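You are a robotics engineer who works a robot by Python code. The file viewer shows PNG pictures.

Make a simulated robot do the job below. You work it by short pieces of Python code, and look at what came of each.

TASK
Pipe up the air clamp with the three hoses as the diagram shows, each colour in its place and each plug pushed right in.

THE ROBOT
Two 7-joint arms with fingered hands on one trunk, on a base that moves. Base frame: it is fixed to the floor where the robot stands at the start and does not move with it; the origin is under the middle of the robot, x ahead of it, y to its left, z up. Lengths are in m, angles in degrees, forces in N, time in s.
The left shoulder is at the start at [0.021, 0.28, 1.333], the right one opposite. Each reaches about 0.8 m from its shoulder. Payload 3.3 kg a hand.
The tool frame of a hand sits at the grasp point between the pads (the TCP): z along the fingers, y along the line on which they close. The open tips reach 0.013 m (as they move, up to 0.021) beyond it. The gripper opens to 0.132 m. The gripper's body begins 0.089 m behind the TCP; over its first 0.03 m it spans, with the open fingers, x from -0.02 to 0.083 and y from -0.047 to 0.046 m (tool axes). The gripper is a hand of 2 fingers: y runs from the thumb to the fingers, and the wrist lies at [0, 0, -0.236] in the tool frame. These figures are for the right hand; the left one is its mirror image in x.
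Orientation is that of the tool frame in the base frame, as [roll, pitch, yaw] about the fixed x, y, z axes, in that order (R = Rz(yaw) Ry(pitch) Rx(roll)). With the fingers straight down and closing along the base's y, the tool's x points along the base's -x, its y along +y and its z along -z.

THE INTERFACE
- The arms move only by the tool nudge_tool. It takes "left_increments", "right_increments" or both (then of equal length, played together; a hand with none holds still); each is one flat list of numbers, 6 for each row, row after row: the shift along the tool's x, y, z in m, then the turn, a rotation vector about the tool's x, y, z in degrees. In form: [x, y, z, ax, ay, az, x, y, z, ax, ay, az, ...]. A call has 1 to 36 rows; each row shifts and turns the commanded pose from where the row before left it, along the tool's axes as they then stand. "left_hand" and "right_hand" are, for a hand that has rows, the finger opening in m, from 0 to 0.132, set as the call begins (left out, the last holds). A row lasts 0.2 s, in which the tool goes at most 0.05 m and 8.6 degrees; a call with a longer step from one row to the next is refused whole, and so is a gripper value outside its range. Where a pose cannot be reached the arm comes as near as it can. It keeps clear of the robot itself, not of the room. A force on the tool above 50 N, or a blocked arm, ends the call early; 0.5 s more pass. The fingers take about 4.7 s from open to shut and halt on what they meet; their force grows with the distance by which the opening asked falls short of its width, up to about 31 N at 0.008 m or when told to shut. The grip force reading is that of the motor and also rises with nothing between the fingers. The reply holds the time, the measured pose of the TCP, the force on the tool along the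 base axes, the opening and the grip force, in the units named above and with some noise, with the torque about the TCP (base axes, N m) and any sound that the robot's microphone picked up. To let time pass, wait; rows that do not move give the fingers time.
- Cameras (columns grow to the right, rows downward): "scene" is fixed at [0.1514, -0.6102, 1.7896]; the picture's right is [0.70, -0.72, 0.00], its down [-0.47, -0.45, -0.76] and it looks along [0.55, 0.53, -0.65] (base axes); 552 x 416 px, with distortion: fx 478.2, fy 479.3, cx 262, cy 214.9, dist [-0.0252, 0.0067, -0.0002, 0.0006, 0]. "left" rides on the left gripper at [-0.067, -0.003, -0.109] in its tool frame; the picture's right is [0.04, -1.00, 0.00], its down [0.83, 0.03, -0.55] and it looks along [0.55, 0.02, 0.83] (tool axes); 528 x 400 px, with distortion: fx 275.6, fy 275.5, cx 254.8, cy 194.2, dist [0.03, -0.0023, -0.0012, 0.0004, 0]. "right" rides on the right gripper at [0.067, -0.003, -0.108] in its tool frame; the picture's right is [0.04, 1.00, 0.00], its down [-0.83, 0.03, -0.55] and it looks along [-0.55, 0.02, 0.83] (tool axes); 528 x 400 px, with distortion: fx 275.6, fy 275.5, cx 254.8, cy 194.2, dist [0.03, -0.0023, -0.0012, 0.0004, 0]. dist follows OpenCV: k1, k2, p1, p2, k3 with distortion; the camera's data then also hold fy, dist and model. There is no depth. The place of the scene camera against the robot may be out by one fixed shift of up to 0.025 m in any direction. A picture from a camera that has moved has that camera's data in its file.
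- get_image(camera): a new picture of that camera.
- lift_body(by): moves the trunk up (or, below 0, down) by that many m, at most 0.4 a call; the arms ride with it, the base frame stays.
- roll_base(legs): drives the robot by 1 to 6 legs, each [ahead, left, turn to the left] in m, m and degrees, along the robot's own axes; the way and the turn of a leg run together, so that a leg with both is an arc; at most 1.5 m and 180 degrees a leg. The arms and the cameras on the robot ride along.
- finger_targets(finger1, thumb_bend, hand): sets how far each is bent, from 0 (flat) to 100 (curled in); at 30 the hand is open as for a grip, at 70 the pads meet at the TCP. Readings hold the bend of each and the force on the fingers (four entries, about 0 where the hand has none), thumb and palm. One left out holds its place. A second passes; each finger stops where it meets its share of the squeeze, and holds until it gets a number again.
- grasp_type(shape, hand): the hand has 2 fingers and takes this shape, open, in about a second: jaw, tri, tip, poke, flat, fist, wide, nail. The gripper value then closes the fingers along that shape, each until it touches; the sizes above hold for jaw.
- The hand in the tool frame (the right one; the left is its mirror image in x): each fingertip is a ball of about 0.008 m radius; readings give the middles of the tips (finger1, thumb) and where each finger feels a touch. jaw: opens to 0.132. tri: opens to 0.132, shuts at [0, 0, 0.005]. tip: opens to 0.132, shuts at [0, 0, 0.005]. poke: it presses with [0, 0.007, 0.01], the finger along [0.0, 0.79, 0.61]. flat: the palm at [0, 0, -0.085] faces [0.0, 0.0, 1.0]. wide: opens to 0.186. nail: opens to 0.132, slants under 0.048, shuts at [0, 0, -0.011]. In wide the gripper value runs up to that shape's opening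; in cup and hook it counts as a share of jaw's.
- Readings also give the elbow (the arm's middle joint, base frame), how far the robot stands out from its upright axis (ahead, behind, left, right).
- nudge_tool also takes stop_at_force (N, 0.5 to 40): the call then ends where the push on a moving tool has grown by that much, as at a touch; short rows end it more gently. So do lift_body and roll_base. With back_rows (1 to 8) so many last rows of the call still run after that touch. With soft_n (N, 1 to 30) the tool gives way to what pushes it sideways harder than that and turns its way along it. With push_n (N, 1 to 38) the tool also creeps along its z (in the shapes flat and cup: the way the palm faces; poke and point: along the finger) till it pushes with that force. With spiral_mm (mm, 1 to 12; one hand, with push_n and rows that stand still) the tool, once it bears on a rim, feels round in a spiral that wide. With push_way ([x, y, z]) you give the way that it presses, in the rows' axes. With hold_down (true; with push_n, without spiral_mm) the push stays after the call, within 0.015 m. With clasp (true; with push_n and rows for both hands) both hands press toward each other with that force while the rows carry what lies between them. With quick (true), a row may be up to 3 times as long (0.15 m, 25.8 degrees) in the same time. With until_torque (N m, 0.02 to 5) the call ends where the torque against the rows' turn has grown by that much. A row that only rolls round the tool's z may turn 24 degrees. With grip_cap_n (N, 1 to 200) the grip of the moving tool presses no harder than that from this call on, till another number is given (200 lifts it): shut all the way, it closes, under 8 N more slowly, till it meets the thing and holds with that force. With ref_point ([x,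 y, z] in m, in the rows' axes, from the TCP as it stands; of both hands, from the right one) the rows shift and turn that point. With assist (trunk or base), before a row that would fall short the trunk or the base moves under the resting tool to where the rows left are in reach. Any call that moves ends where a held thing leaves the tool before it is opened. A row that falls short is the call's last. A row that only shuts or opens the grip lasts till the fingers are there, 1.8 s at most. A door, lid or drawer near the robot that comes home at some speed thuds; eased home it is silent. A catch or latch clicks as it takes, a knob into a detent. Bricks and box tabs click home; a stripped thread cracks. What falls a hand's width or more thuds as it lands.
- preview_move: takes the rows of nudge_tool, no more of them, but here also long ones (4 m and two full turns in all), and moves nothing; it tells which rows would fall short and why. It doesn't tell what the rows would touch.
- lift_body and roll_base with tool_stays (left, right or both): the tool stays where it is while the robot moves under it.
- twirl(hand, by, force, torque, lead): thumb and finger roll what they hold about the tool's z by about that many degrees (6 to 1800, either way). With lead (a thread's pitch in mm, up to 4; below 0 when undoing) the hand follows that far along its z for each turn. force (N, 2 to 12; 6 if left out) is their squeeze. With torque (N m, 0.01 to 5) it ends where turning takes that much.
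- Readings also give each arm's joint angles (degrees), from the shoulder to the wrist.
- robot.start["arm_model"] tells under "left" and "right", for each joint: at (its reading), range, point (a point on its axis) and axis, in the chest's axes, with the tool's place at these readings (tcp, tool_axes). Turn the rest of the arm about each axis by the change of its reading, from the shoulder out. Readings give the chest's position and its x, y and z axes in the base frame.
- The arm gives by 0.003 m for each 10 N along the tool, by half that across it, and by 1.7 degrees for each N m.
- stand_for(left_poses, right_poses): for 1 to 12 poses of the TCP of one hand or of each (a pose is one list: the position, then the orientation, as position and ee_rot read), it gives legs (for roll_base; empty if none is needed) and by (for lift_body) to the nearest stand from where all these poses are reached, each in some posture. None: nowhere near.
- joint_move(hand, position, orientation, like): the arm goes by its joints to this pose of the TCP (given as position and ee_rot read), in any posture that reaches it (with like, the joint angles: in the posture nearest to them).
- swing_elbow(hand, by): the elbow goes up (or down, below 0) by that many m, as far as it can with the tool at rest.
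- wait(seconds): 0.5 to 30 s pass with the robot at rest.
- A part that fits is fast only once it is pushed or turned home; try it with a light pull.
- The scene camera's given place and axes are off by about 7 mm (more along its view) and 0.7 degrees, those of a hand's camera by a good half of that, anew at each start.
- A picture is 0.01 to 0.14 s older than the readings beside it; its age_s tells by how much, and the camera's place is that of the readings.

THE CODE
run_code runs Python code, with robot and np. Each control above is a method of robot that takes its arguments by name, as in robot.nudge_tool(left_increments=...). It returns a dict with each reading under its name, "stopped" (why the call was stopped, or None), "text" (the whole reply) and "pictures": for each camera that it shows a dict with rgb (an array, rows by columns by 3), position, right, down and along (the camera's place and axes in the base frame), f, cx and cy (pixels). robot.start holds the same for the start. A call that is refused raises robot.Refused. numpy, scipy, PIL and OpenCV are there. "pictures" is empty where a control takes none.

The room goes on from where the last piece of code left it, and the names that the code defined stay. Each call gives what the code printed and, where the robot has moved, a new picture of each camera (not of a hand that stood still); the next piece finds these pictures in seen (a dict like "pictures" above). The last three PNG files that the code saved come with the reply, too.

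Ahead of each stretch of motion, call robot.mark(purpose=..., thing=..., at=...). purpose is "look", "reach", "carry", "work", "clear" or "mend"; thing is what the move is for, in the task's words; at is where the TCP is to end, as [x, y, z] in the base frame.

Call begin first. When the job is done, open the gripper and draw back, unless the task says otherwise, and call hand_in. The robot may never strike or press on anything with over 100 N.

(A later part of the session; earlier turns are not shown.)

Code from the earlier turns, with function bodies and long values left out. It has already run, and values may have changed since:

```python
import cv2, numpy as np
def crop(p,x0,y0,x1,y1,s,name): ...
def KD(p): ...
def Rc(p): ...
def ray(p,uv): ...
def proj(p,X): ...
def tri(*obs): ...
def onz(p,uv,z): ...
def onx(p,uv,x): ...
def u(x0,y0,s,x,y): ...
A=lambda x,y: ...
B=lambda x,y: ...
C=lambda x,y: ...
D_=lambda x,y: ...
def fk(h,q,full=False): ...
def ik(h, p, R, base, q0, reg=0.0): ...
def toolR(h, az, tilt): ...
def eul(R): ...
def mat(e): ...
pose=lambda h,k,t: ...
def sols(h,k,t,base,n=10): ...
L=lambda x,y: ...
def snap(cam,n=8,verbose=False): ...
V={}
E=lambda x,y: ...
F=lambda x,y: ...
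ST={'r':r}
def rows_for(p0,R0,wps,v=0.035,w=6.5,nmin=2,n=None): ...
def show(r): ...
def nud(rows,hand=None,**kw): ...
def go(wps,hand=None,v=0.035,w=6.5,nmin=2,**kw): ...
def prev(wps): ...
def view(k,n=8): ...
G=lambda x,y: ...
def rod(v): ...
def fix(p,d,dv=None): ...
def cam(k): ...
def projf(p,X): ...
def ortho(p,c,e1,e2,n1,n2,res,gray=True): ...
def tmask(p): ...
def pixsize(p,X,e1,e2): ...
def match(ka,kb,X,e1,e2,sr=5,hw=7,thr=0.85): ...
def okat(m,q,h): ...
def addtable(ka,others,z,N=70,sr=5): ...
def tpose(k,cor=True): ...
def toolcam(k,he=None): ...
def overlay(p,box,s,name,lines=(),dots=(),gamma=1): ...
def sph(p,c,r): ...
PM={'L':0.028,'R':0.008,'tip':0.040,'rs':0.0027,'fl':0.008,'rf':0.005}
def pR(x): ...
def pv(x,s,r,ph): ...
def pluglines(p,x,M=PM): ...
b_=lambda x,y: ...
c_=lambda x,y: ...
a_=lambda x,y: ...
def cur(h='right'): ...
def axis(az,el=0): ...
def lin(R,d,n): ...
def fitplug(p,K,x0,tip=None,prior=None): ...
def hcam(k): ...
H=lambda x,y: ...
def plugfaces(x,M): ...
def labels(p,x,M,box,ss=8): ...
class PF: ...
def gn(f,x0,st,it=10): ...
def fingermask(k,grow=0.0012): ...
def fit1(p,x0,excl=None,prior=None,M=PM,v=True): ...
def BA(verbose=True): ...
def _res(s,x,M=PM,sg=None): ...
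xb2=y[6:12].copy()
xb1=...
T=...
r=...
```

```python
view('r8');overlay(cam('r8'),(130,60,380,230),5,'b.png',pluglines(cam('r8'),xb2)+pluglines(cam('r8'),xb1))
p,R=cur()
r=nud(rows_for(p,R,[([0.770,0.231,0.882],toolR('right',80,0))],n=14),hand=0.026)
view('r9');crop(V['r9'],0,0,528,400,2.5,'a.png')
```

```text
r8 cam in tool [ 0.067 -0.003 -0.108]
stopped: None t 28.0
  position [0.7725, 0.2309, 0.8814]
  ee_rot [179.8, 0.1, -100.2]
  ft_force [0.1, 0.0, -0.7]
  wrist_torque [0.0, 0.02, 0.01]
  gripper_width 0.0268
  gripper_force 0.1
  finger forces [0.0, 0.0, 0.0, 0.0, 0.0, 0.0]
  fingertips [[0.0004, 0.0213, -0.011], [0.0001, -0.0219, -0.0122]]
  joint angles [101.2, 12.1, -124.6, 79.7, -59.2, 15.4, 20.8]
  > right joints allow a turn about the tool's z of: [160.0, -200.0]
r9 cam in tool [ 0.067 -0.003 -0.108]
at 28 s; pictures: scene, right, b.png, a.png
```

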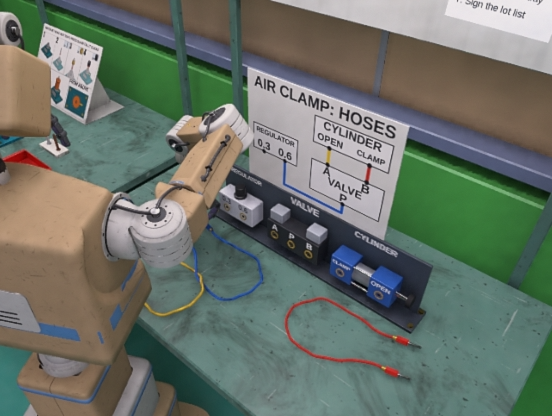

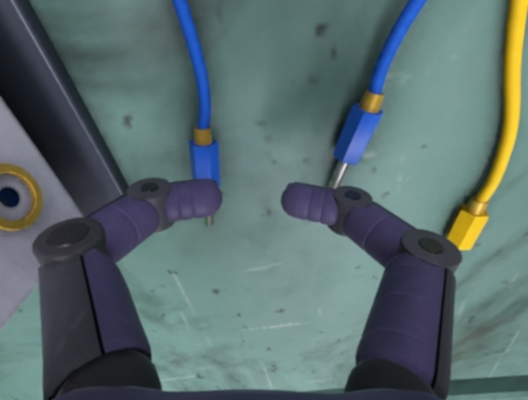

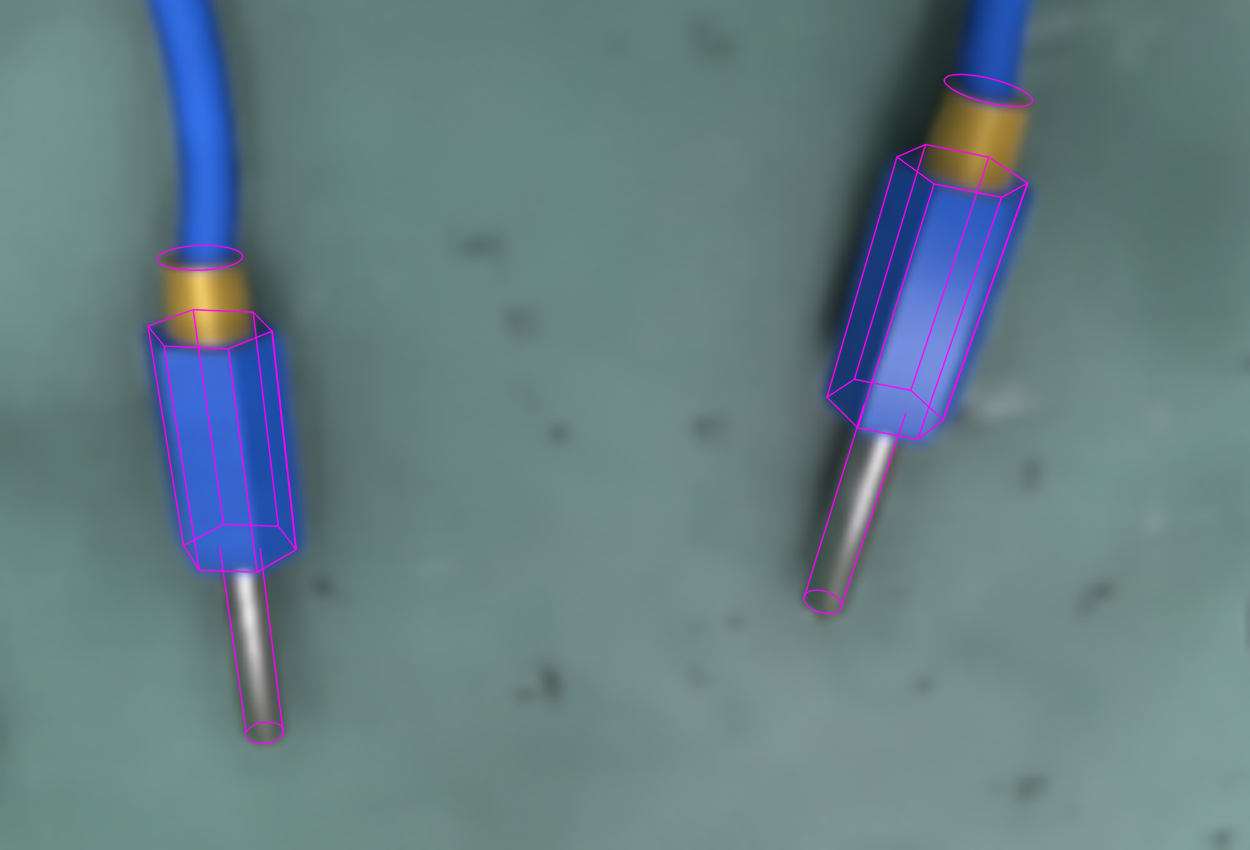

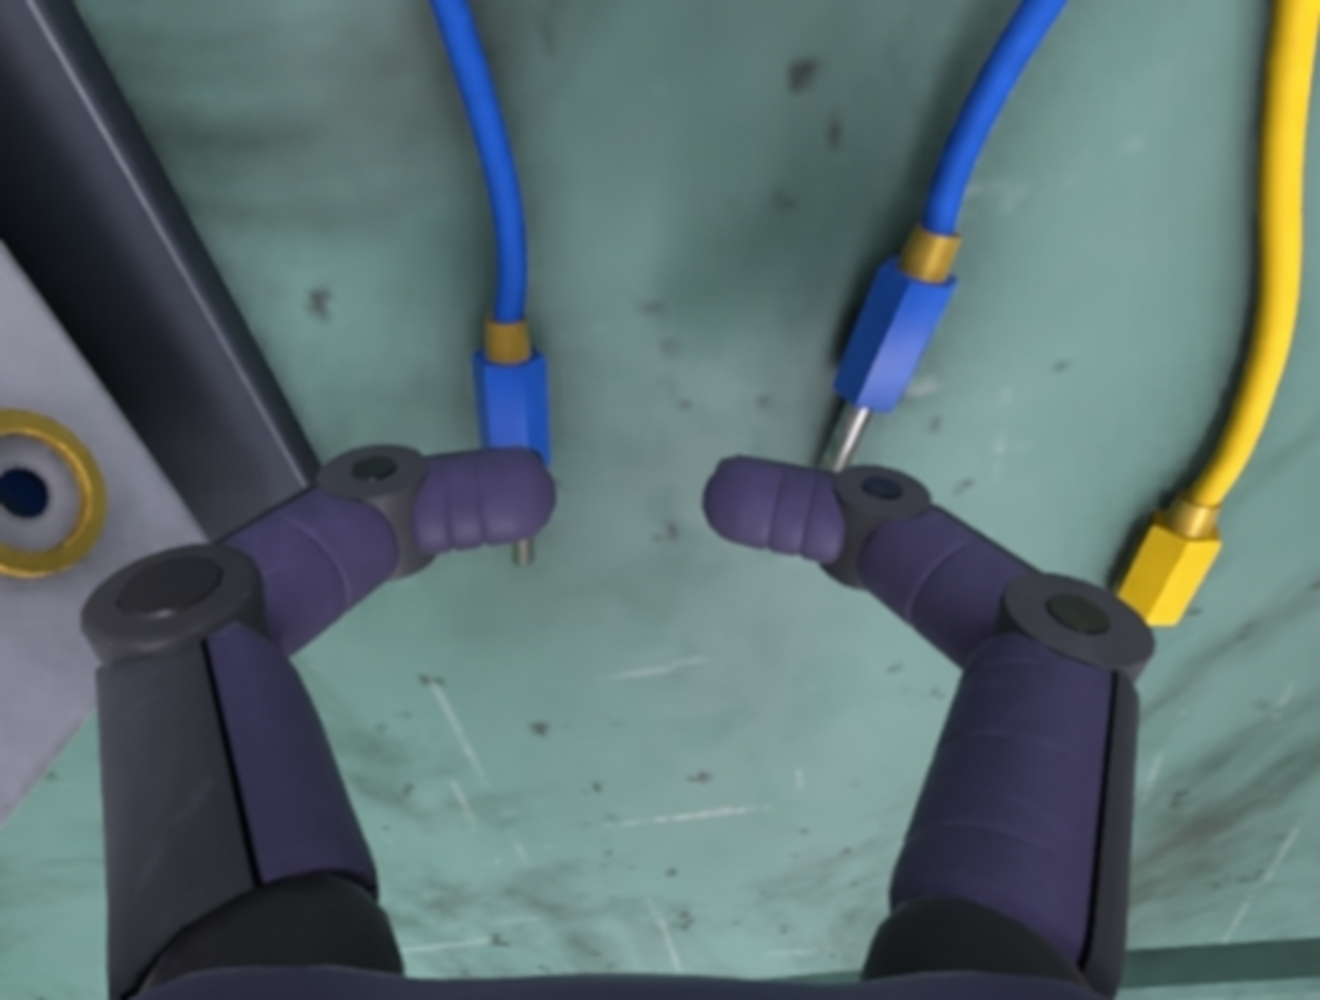

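```python
tc=toolcam('r9')
for n,q,x in [('tipinL',(555,495),0),('tipinR',(702,500),0),('dipL',(373,467),.009),('dipR',(880,487),.009),('dipoutL',(318,478),.008),('pipL',(170,587),.012),('pipoutL',(80,615),.009),('pipoutR',(1156,640),.009)]:print(n,onx(tc,G(*q),x))
print(r['right_bend'])
r=robot.finger_targets(thumb_bend=54,hand='right');ST['r']=r;show(r);print(r['right_bend'],r['right_shape'])
view('r10');crop(V['r10'],0,0,528,400,2.5,'a.png')
```

```text
tipinL [ 0.     -0.0139 -0.0105]
tipinR [ 0.      0.0124 -0.0106]
dipL [ 0.009  -0.0423 -0.0172]
dipR [ 0.009   0.04   -0.0184]
dipoutL [ 0.008  -0.0504 -0.0194]
pipL [ 0.012  -0.0552 -0.0497]
pipoutL [ 0.009  -0.0653 -0.0515]
pipoutR [ 0.009   0.0641 -0.0511]
[68.0, 51.0]
stopped: None t 28.9
  position [0.7723, 0.2309, 0.8814]
  ee_rot [179.8, 0.1, -100.2]
  ft_force [0.6, -0.9, -0.7]
  wrist_torque [0.0, 0.05, 0.01]
  gripper_width 0.0306
  gripper_force 0.1
  finger forces [0.0, 0.1, 0.1, 0.0, 0.0, 0.0]
  fingertips [[0.0004, 0.0213, -0.011], [-0.0001, -0.0238, -0.0024]]
  joint angles [101.2, 12.1, -124.6, 79.7, -59.2, 15.4, 20.8]
  > right_mean force: [0.19, 0.06, -0.3]
[68.0, 43.0] fingers
r10 cam in tool [ 0.067 -0.003 -0.108]
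at 29 s; pictures: scene, right, a.png
```

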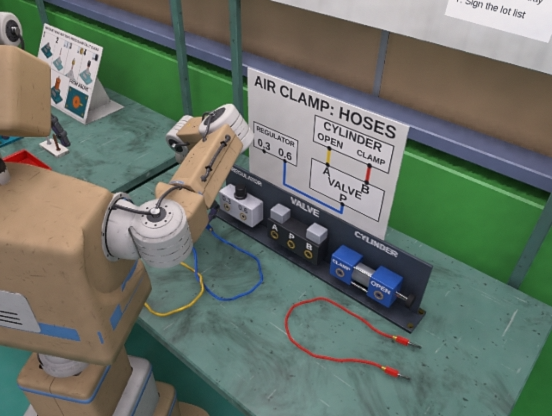

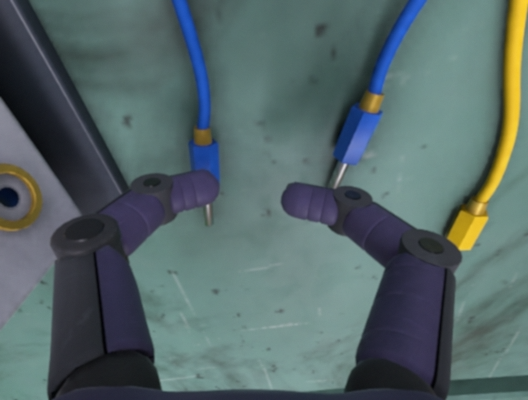

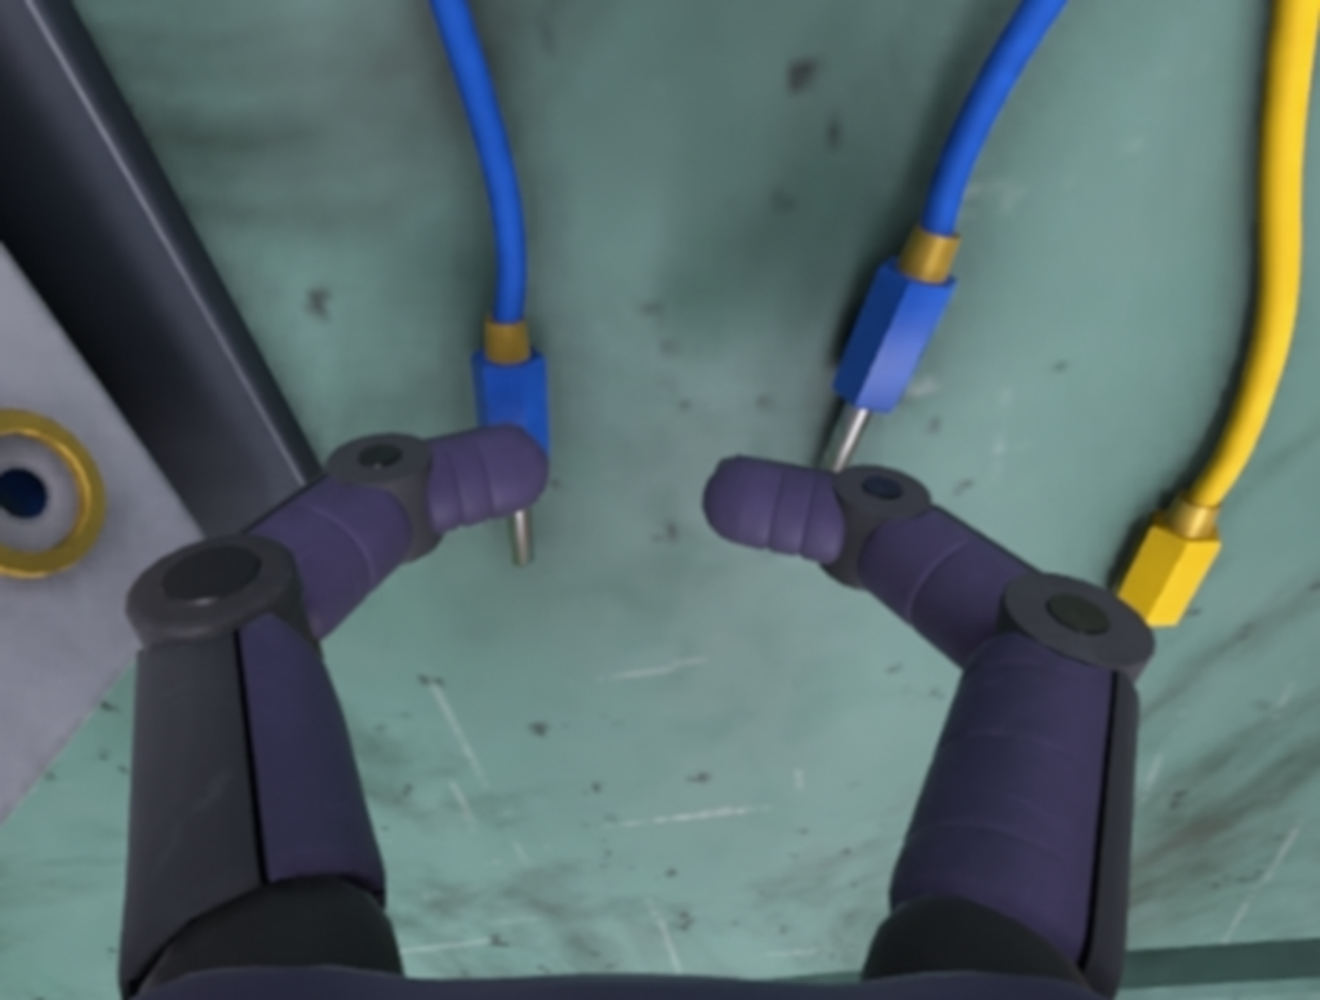

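```python
ZT=0.8505
a=axis(80);left=np.cross([0,0,1],a)
Rl=rod(-a*np.radians(9))@toolR('right',80,0)
th=np.array(r['right_fingertips'][1])
g=xb1[:3]-left*(0.0075+0.003+0.008)+0.001*a;g[2]=ZT+0.026
pg=g-Rl@th;print(pg,'knuckle',pg+Rl@[0,-0.061,-0.049],'f1',pg+Rl@r['right_fingertips'][0])
r=go([(pg,Rl)],v=0.008,w=3)
view('r11');crop(V['r11'],0,0,528,400,2.5,'a.png')
```

```text
[0.7924 0.2307 0.8704] knuckle [0.8442 0.2216 0.9283] f1 [0.7699 0.2343 0.8779]
stopped: None t 30.1
  position [0.7948, 0.2308, 0.8693]
  ee_rot [-170.6, -0.1, -100.2]
  ft_force [0.2, -0.6, 0.2]
  wrist_torque [0.01, -0.03, 0.01]
  gripper_width 0.0306
  gripper_force 0.1
  finger forces [0.1, 0.0, 0.0, 0.0, 0.0, 0.0]
  fingertips [[0.0004, 0.0213, -0.011], [-0.0001, -0.0238, -0.0024]]
  joint angles [100.2, 8.3, -127.0, 79.5, -60.2, 6.7, 24.0]
  > right joints allow a turn about the tool's z of: [160.0, -200.0]
r11 cam in tool [ 0.067 -0.003 -0.108]
at 30 s; pictures: scene, right, a.png
```

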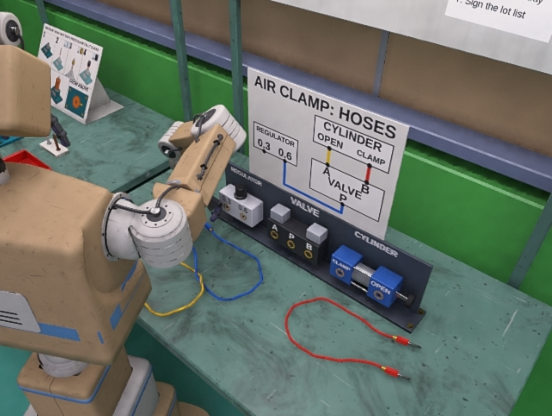

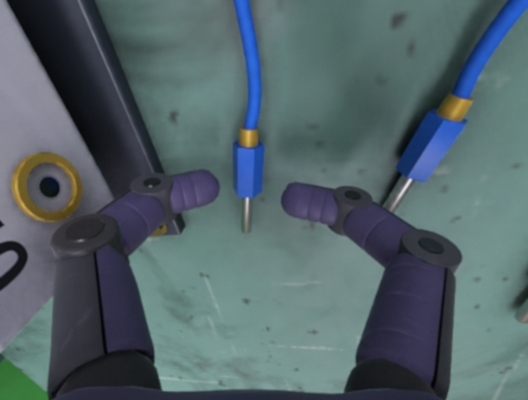

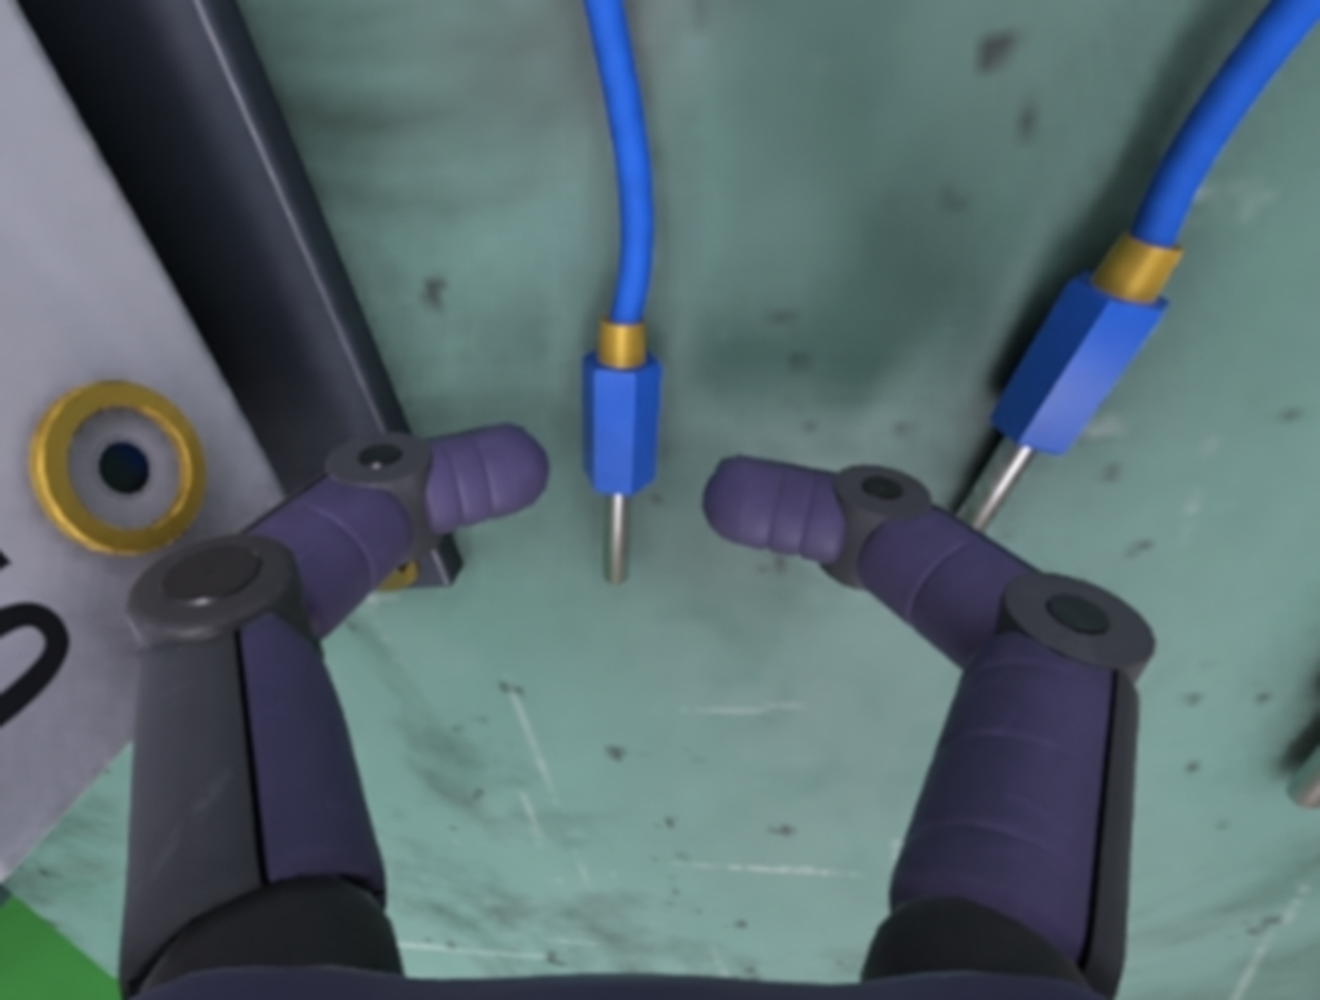

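```python
p,R=cur();print(p+R@th)
p1=p+[0,0,ZT+0.0105-(p+R@th)[2]]+left*0.001;p2=p1+left*0.017
robot.mark(purpose='mend',thing='blue hose plug',at=list(p2))
rows=np.r_[lin(R,p1-p,4),lin(R,p2-p1,4)]
r=nud(rows,stop_at_force=5)
view('r12');crop(V['r12'],130,80,380,280,5,'a.png')
```

```text
[0.8156 0.2284 0.8773]
stopped: None t 32.2
  position [0.7771, 0.2344, 0.8542]
  ee_rot [-170.6, -0.1, -100.2]
  ft_force [0.2, 0.0, -0.2]
  wrist_torque [0.04, -0.01, 0.0]
  gripper_width 0.03
  gripper_force 0.5
  finger forces [0.1, 0.0, 0.1, 0.0, 0.1, 0.0]
  fingertips [[0.0004, 0.0213, -0.011], [-0.0003, -0.0231, -0.0023]]
  joint angles [97.9, 7.2, -126.4, 80.9, -60.0, 3.8, 26.6]
  > right joints allow a turn about the tool's z of: [160.0, -210.0]
r12 cam in tool [ 0.067 -0.003 -0.108]
at 32 s; pictures: scene, right, a.png
```

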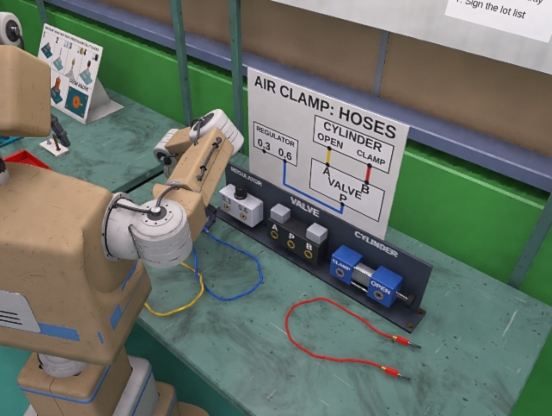

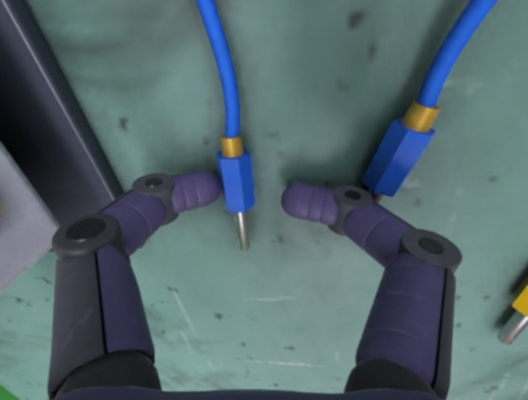

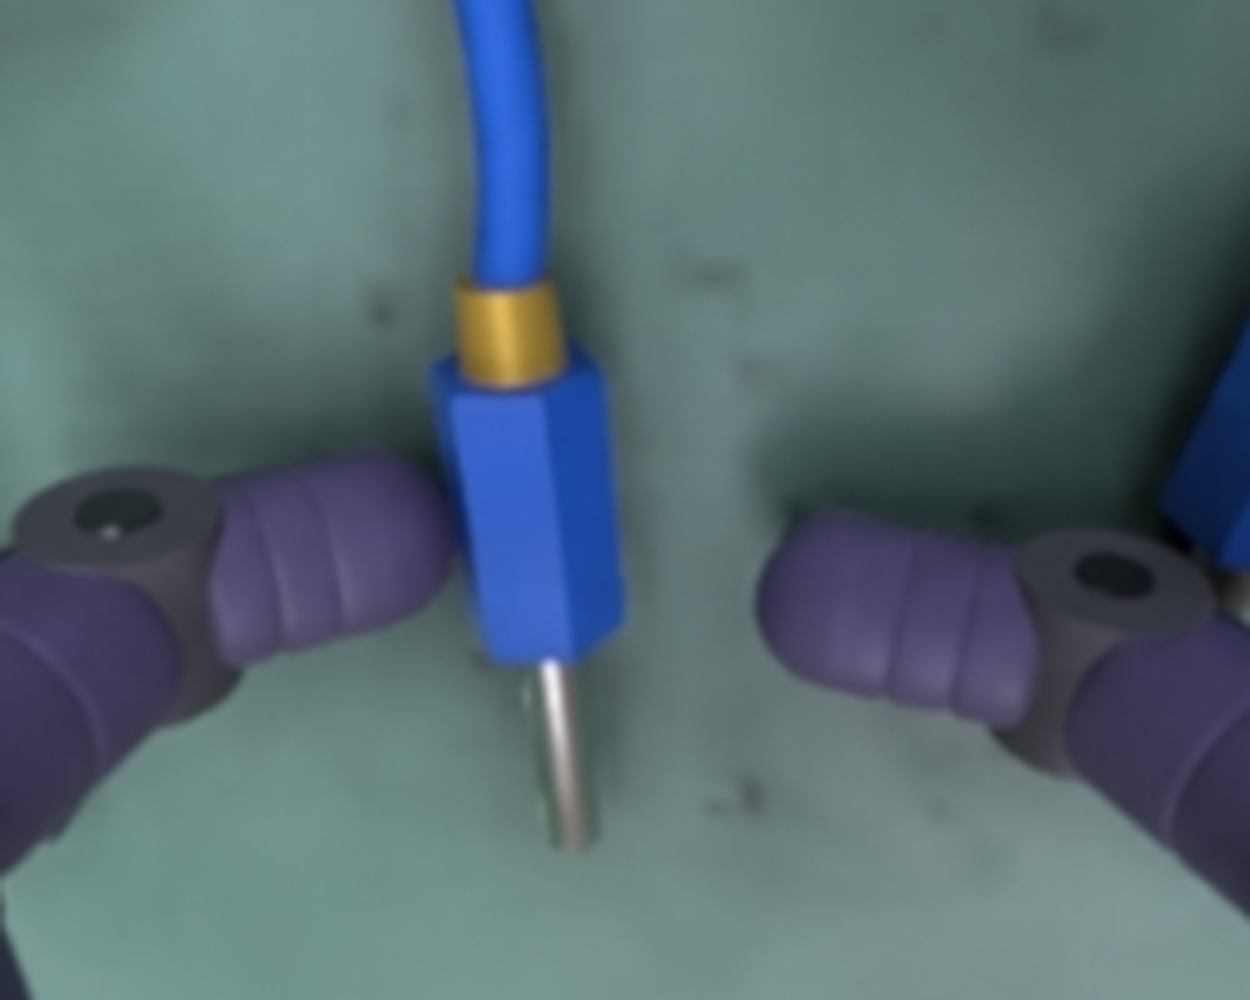

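```python
H=lambda x,y:u(130,80,5,x,y)
K12=[(-1,60,H(543,392)),(-1,120,H(450,392)),(-1,180,H(431,368)),(-1,0,H(606,372)),(1,60,H(570,660)),(1,120,H(490,660)),(1,0,H(626,620))]
for Rr in (.007,.0075,.008):
    PM['R']=Rr;x=fitplug(cam('r12'),K12,xb1,H(574,857),prior=lambda x:(x[2]-0.8572)/.0003)
PM['R']=.0075;xb1=fitplug(cam('r12'),K12,xb1,H(574,857),prior=lambda x:(x[2]-0.8572)/.0003)
NM=np.array([0,-0.0005,-0.0112])
Rg=toolR('right',xb1[3],0);g=xb1[:3]-0.002*axis(xb1[3]);g[2]=ZT+0.015
pg=g-Rg@NM;print(pg,'knuckle',pg+Rg@[0,-0.066,-0.05])
r=go([(pg,Rg)],hand=0.026,v=0.004,w=2.5,stop_at_force=4);print(r['right_shape'])
view('r13');crop(V['r13'],130,80,380,280,5,'a.png')
```

```text
plug [ 0.7805  0.2287  0.8574 86.1424 -0.5186  0.0813] +- [0.0001 0.0002 0.0003 0.1845 0.3158 0.9277] rms 3.0
plug [ 0.7806  0.2288  0.8569 86.1838 -0.0536  0.3641] +- [0.0001 0.0002 0.0003 0.1843 0.3161 0.8716] rms 2.31
plug [ 0.7807  0.229   0.8564 86.2387  0.4489  0.6973] +- [0.0001 0.0002 0.0003 0.184  0.3171 0.8241] rms 2.31
plug [ 0.7806  0.2288  0.8569 86.1838 -0.0536  0.3641] +- [0.0001 0.0002 0.0003 0.1843 0.3161 0.8716] rms 2.31
[0.78   0.2269 0.8543] knuckle [0.8458 0.2225 0.9043]
stopped: None t 33.9
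  position [0.7831, 0.2257, 0.8543]
  ee_rot [-179.6, -0.2, -94.0]
  ft_force [0.4, -0.2, 0.1]
  wrist_torque [0.0, -0.01, 0.02]
  gripper_width 0.0273
  gripper_force 0.0
  finger forces [0.1, 0.1, 0.0, 0.0, 0.0, 0.0]
  fingertips [[0.0004, 0.0213, -0.011], [0.0006, -0.0221, -0.011]]
  joint angles [97.8, 11.0, -127.4, 75.4, -56.4, 14.5, 12.6]
  > right joints allow a turn about the tool's z of: [180.0, -190.0]
nail
r13 cam in tool [ 0.067 -0.003 -0.108]
at 34 s; pictures: scene, right, a.png
```

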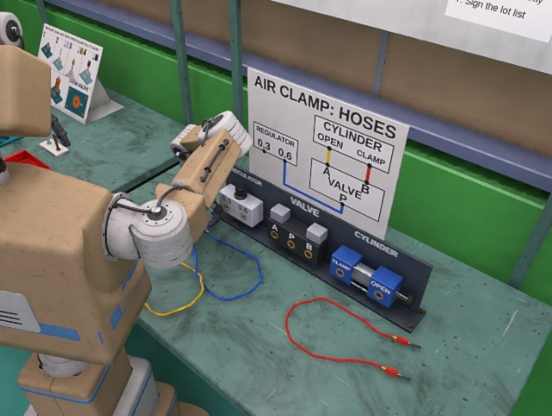

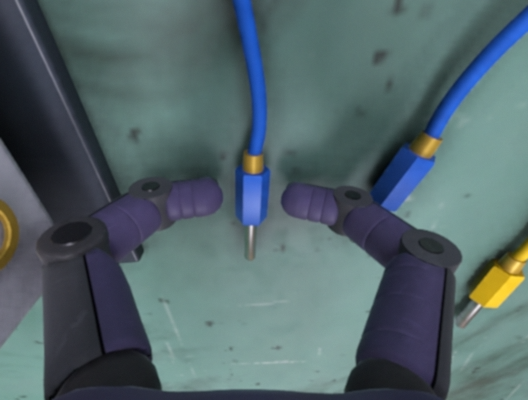

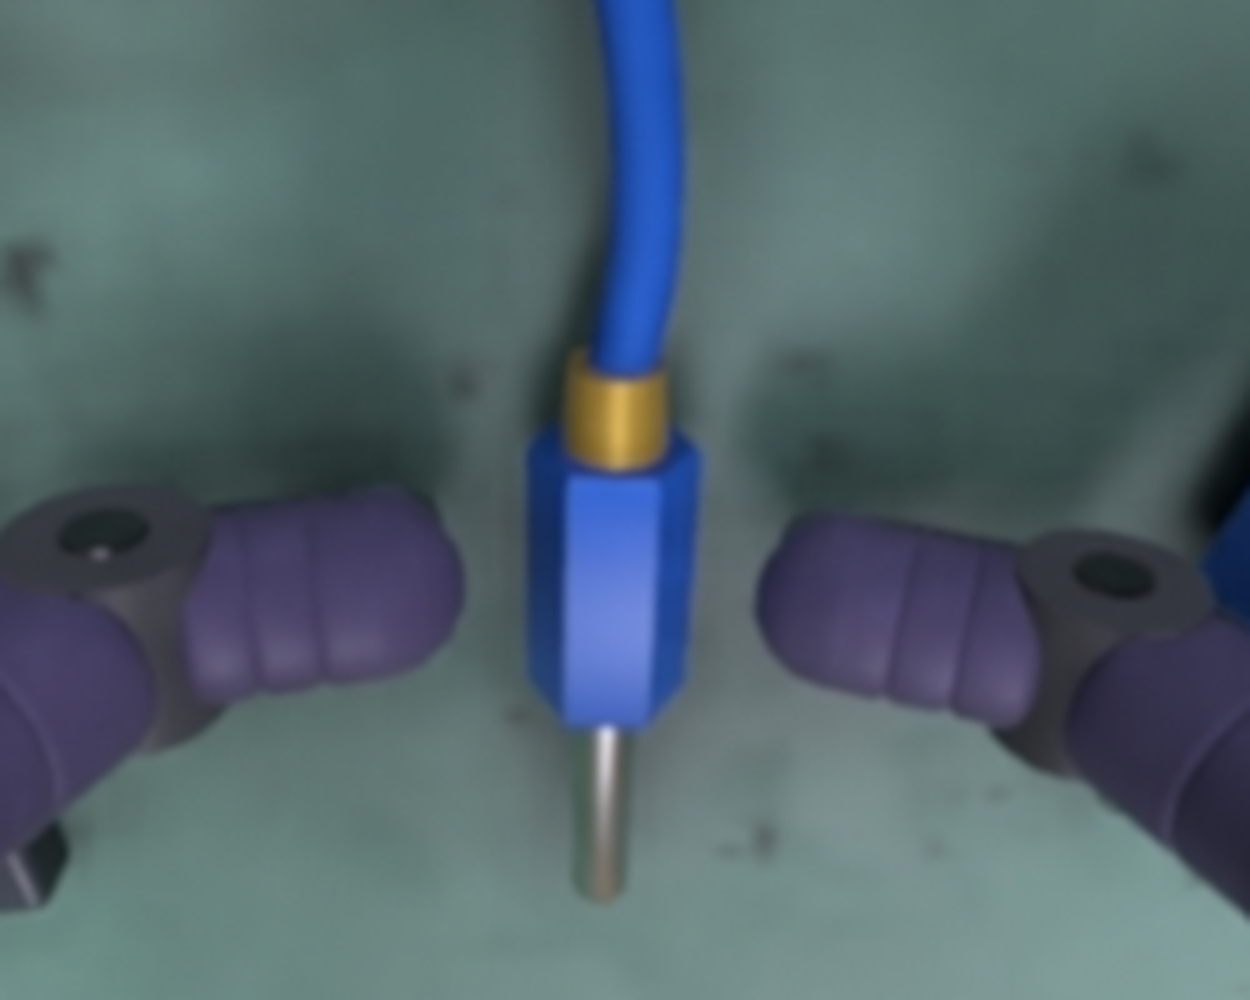

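```python
robot.mark(purpose='reach',thing='blue hose plug',at=[0.783,0.226,0.848])
r=nud(np.zeros((6,6)),push_n=3);print(cur()[0])
if r['right_ft_force'][2]<1.5: r=nud(np.zeros((4,6)),push_n=3);print(cur()[0])
r=nud(np.zeros((5,6)),hand=0.0,push_n=3,grip_cap_n=12);print(cur()[0])
view('r14');crop(V['r14'],190,140,320,290,8,'a.png')
```

```text
stopped: None t 35.4
  position [0.7834, 0.2286, 0.8481]
  ee_rot [-179.6, -0.2, -94.0]
  ft_force [0.2, 0.1, -0.8]
  wrist_torque [0.03, -0.01, -0.02]
  gripper_width 0.0273
  gripper_force 0.2
  finger forces [0.0, 0.0, 0.0, 0.0, 0.0, 0.1]
  fingertips [[0.0004, 0.0213, -0.011], [0.0006, -0.0221, -0.011]]
  joint angles [97.0, 10.7, -127.6, 74.7, -56.1, 14.2, 12.4]
  > right_mean force: [-0.26, 0.06, 0.0]
  > right joints allow a turn about the tool's z of: [180.0, -190.0]
[0.7807 0.2274 0.8483]
stopped: None t 36.5
  position [0.783, 0.2256, 0.8462]
  ee_rot [-179.6, -0.2, -94.0]
  ft_force [-0.3, 0.0, 3.9]
  wrist_torque [-0.02, 0.04, -0.02]
  gripper_width 0.0263
  gripper_force 0.1
  finger forces [2.1, 0.0, 0.1, 0.0, 1.5, 0.0]
  fingertips [[0.0004, 0.0213, -0.011], [0.0006, -0.0221, -0.011]]
  joint angles [96.8, 10.7, -127.6, 74.6, -56.0, 14.1, 12.4]
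  > right_mean force: [-0.31, -0.07, 2.26]
  > right_touch: [[0.0007, 0.018, -0.0037], [-0.0004, -0.0212, -0.003]]
  > right joints allow a turn about the tool's z of: [180.0, -190.0]
[0.7804 0.2269 0.8481]
stopped: None t 39.2
  position [0.7843, 0.2259, 0.8457]
  ee_rot [-179.6, -0.2, -94.0]
  ft_force [0.8, 0.7, 1.6]
  wrist_torque [-0.01, 0.01, 0.0]
  gripper_width 0.0118
  gripper_force 11.6
  finger forces [9.2, 0.0, 0.0, 0.0, 9.6, 0.0]
  fingertips [[-0.0002, 0.0121, -0.0117], [-0.0005, -0.0149, -0.0119]]
  joint angles [96.7, 10.8, -127.6, 74.6, -55.9, 14.0, 12.3]
  > right_mean force: [0.16, -0.54, 3.37]
  > right_touch: [[-0.0004, 0.0064, -0.0123], [0.0008, -0.0085, -0.01]]
  > right joints allow a turn about the tool's z of: [180.0, -190.0]
[0.7818 0.2257 0.8471]
r14 cam in tool [ 0.067 -0.003 -0.108]
at 39 s; pictures: scene, right, a.png
```

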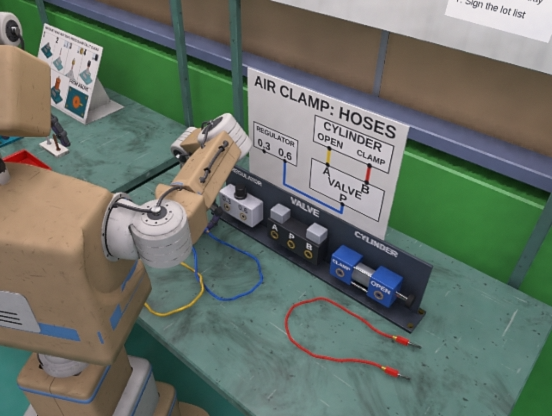

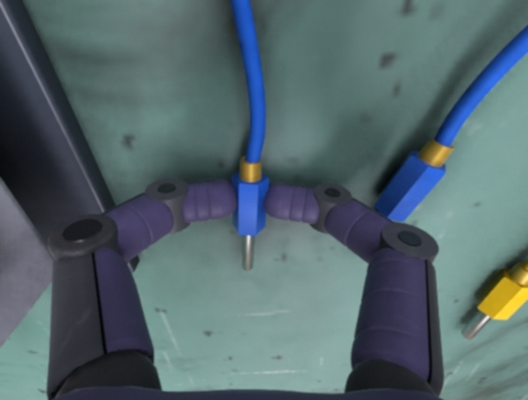

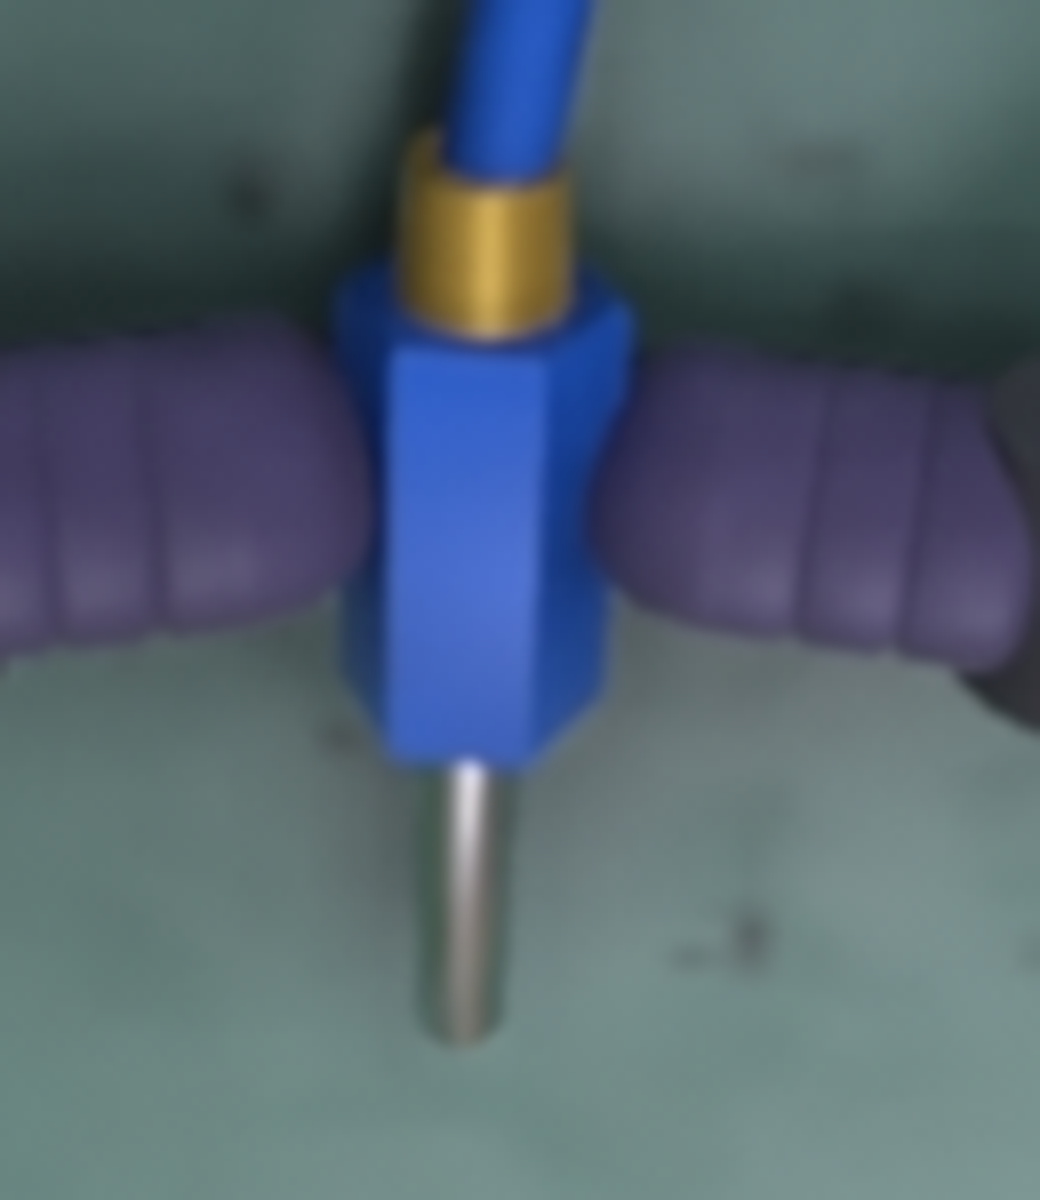

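```python
RH=toolR('right',0,0)
robot.mark(purpose='carry',thing='blue hose plug to valve port P',at=[0.80,-0.035,0.903])
p,R=cur()
rows=np.r_[lin(R,[0,0,0.004],1),lin(R,[-0.001,0,0.014],2),rows_for(p+[-0.001,0,0.018],R,[([0.772,0.19,0.90],toolR('right',72,0))],v=0.015,w=4)]
r=nud(rows)
view('r15');crop(V['r15'],190,140,320,290,8,'a.png')
```

```text
stopped: None t 41.1
  position [0.7736, 0.1903, 0.8972]
  ee_rot [-180.0, 0.0, -107.7]
  ft_force [0.0, 0.7, 0.2]
  wrist_torque [0.02, 0.02, 0.01]
  gripper_width 0.0111
  gripper_force 12.0
  finger forces [8.7, 0.1, 0.1, 0.0, 7.7, 0.0]
  fingertips [[-0.0002, 0.0121, -0.0117], [-0.0005, -0.0149, -0.0119]]
  joint angles [101.7, 21.8, -118.2, 89.5, -65.7, 10.1, 27.1]
  > right_touch: [[-0.0002, 0.0067, -0.011], [0.0001, -0.0077, -0.0099]]
  > right joints allow a turn about the tool's z of: [150.0, -210.0]
r15 cam in tool [ 0.0671 -0.003  -0.1081]
at 41 s; pictures: scene, right, a.png
```

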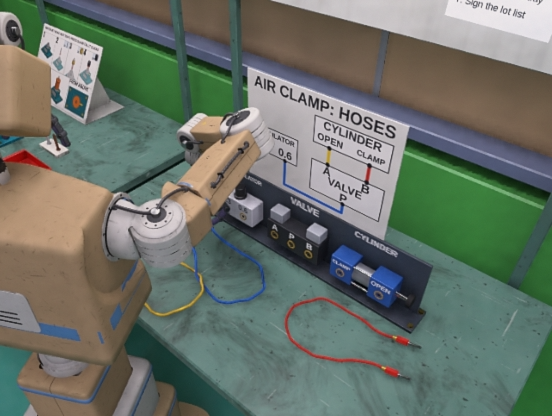

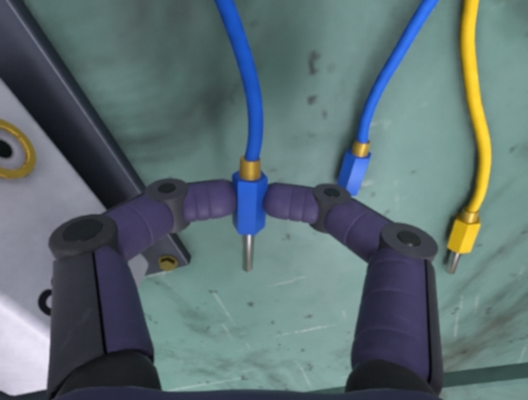

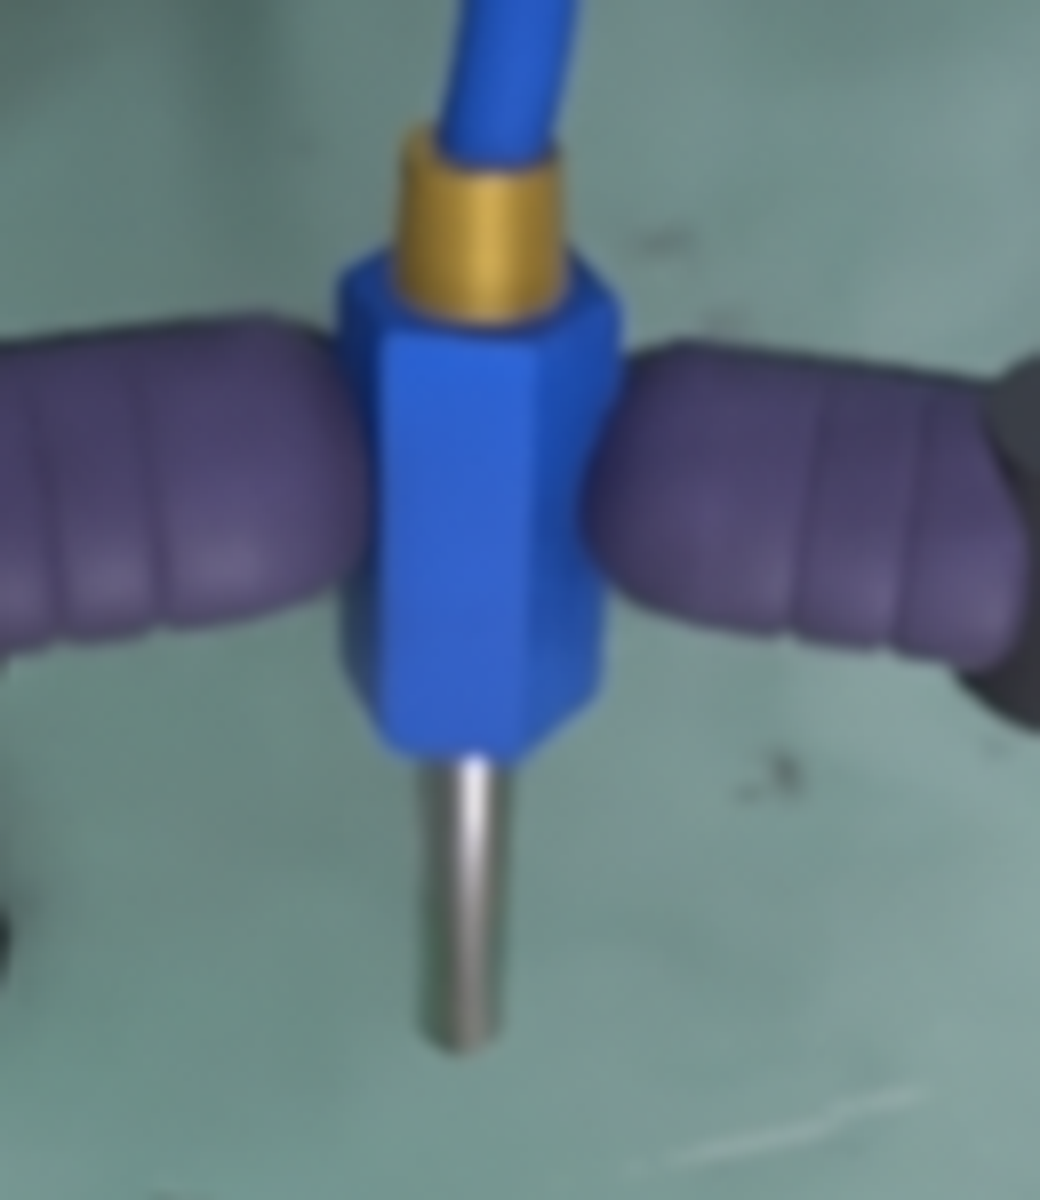

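```python
r=go([([0.765,0.07,0.908],toolR('right',32,0)),([0.787,-0.036,0.903],toolR('right',3,0))],v=0.025,w=6)
view('r16');crop(V['r16'],0,0,528,400,2.5,'b.png');crop(V['r16'],190,140,320,340,6,'a.png')
```

```text
stopped: None t 44.5
  position [0.7881, -0.0373, 0.9017]
  ee_rot [-179.6, 0.0, -177.1]
  ft_force [0.4, 0.3, 0.5]
  wrist_torque [0.01, 0.02, 0.03]
  gripper_width 0.0104
  gripper_force 12.2
  finger forces [9.3, 0.0, 0.0, 0.0, 8.1, 0.1]
  fingertips [[0.0, 0.0116, -0.0115], [0.0, -0.0134, -0.0119]]
  joint angles [106.2, 65.9, -118.2, 114.1, -74.9, -0.3, 75.6]
  > right_touch: [[0.0, 0.0074, -0.0115], [-0.0005, -0.0089, -0.0101]]
  > right joints allow a turn about the tool's z of: [100.0, -250.0]
r16 cam in tool [ 0.067 -0.003 -0.108]
at 44 s; pictures: scene, right, b.png, a.png
```

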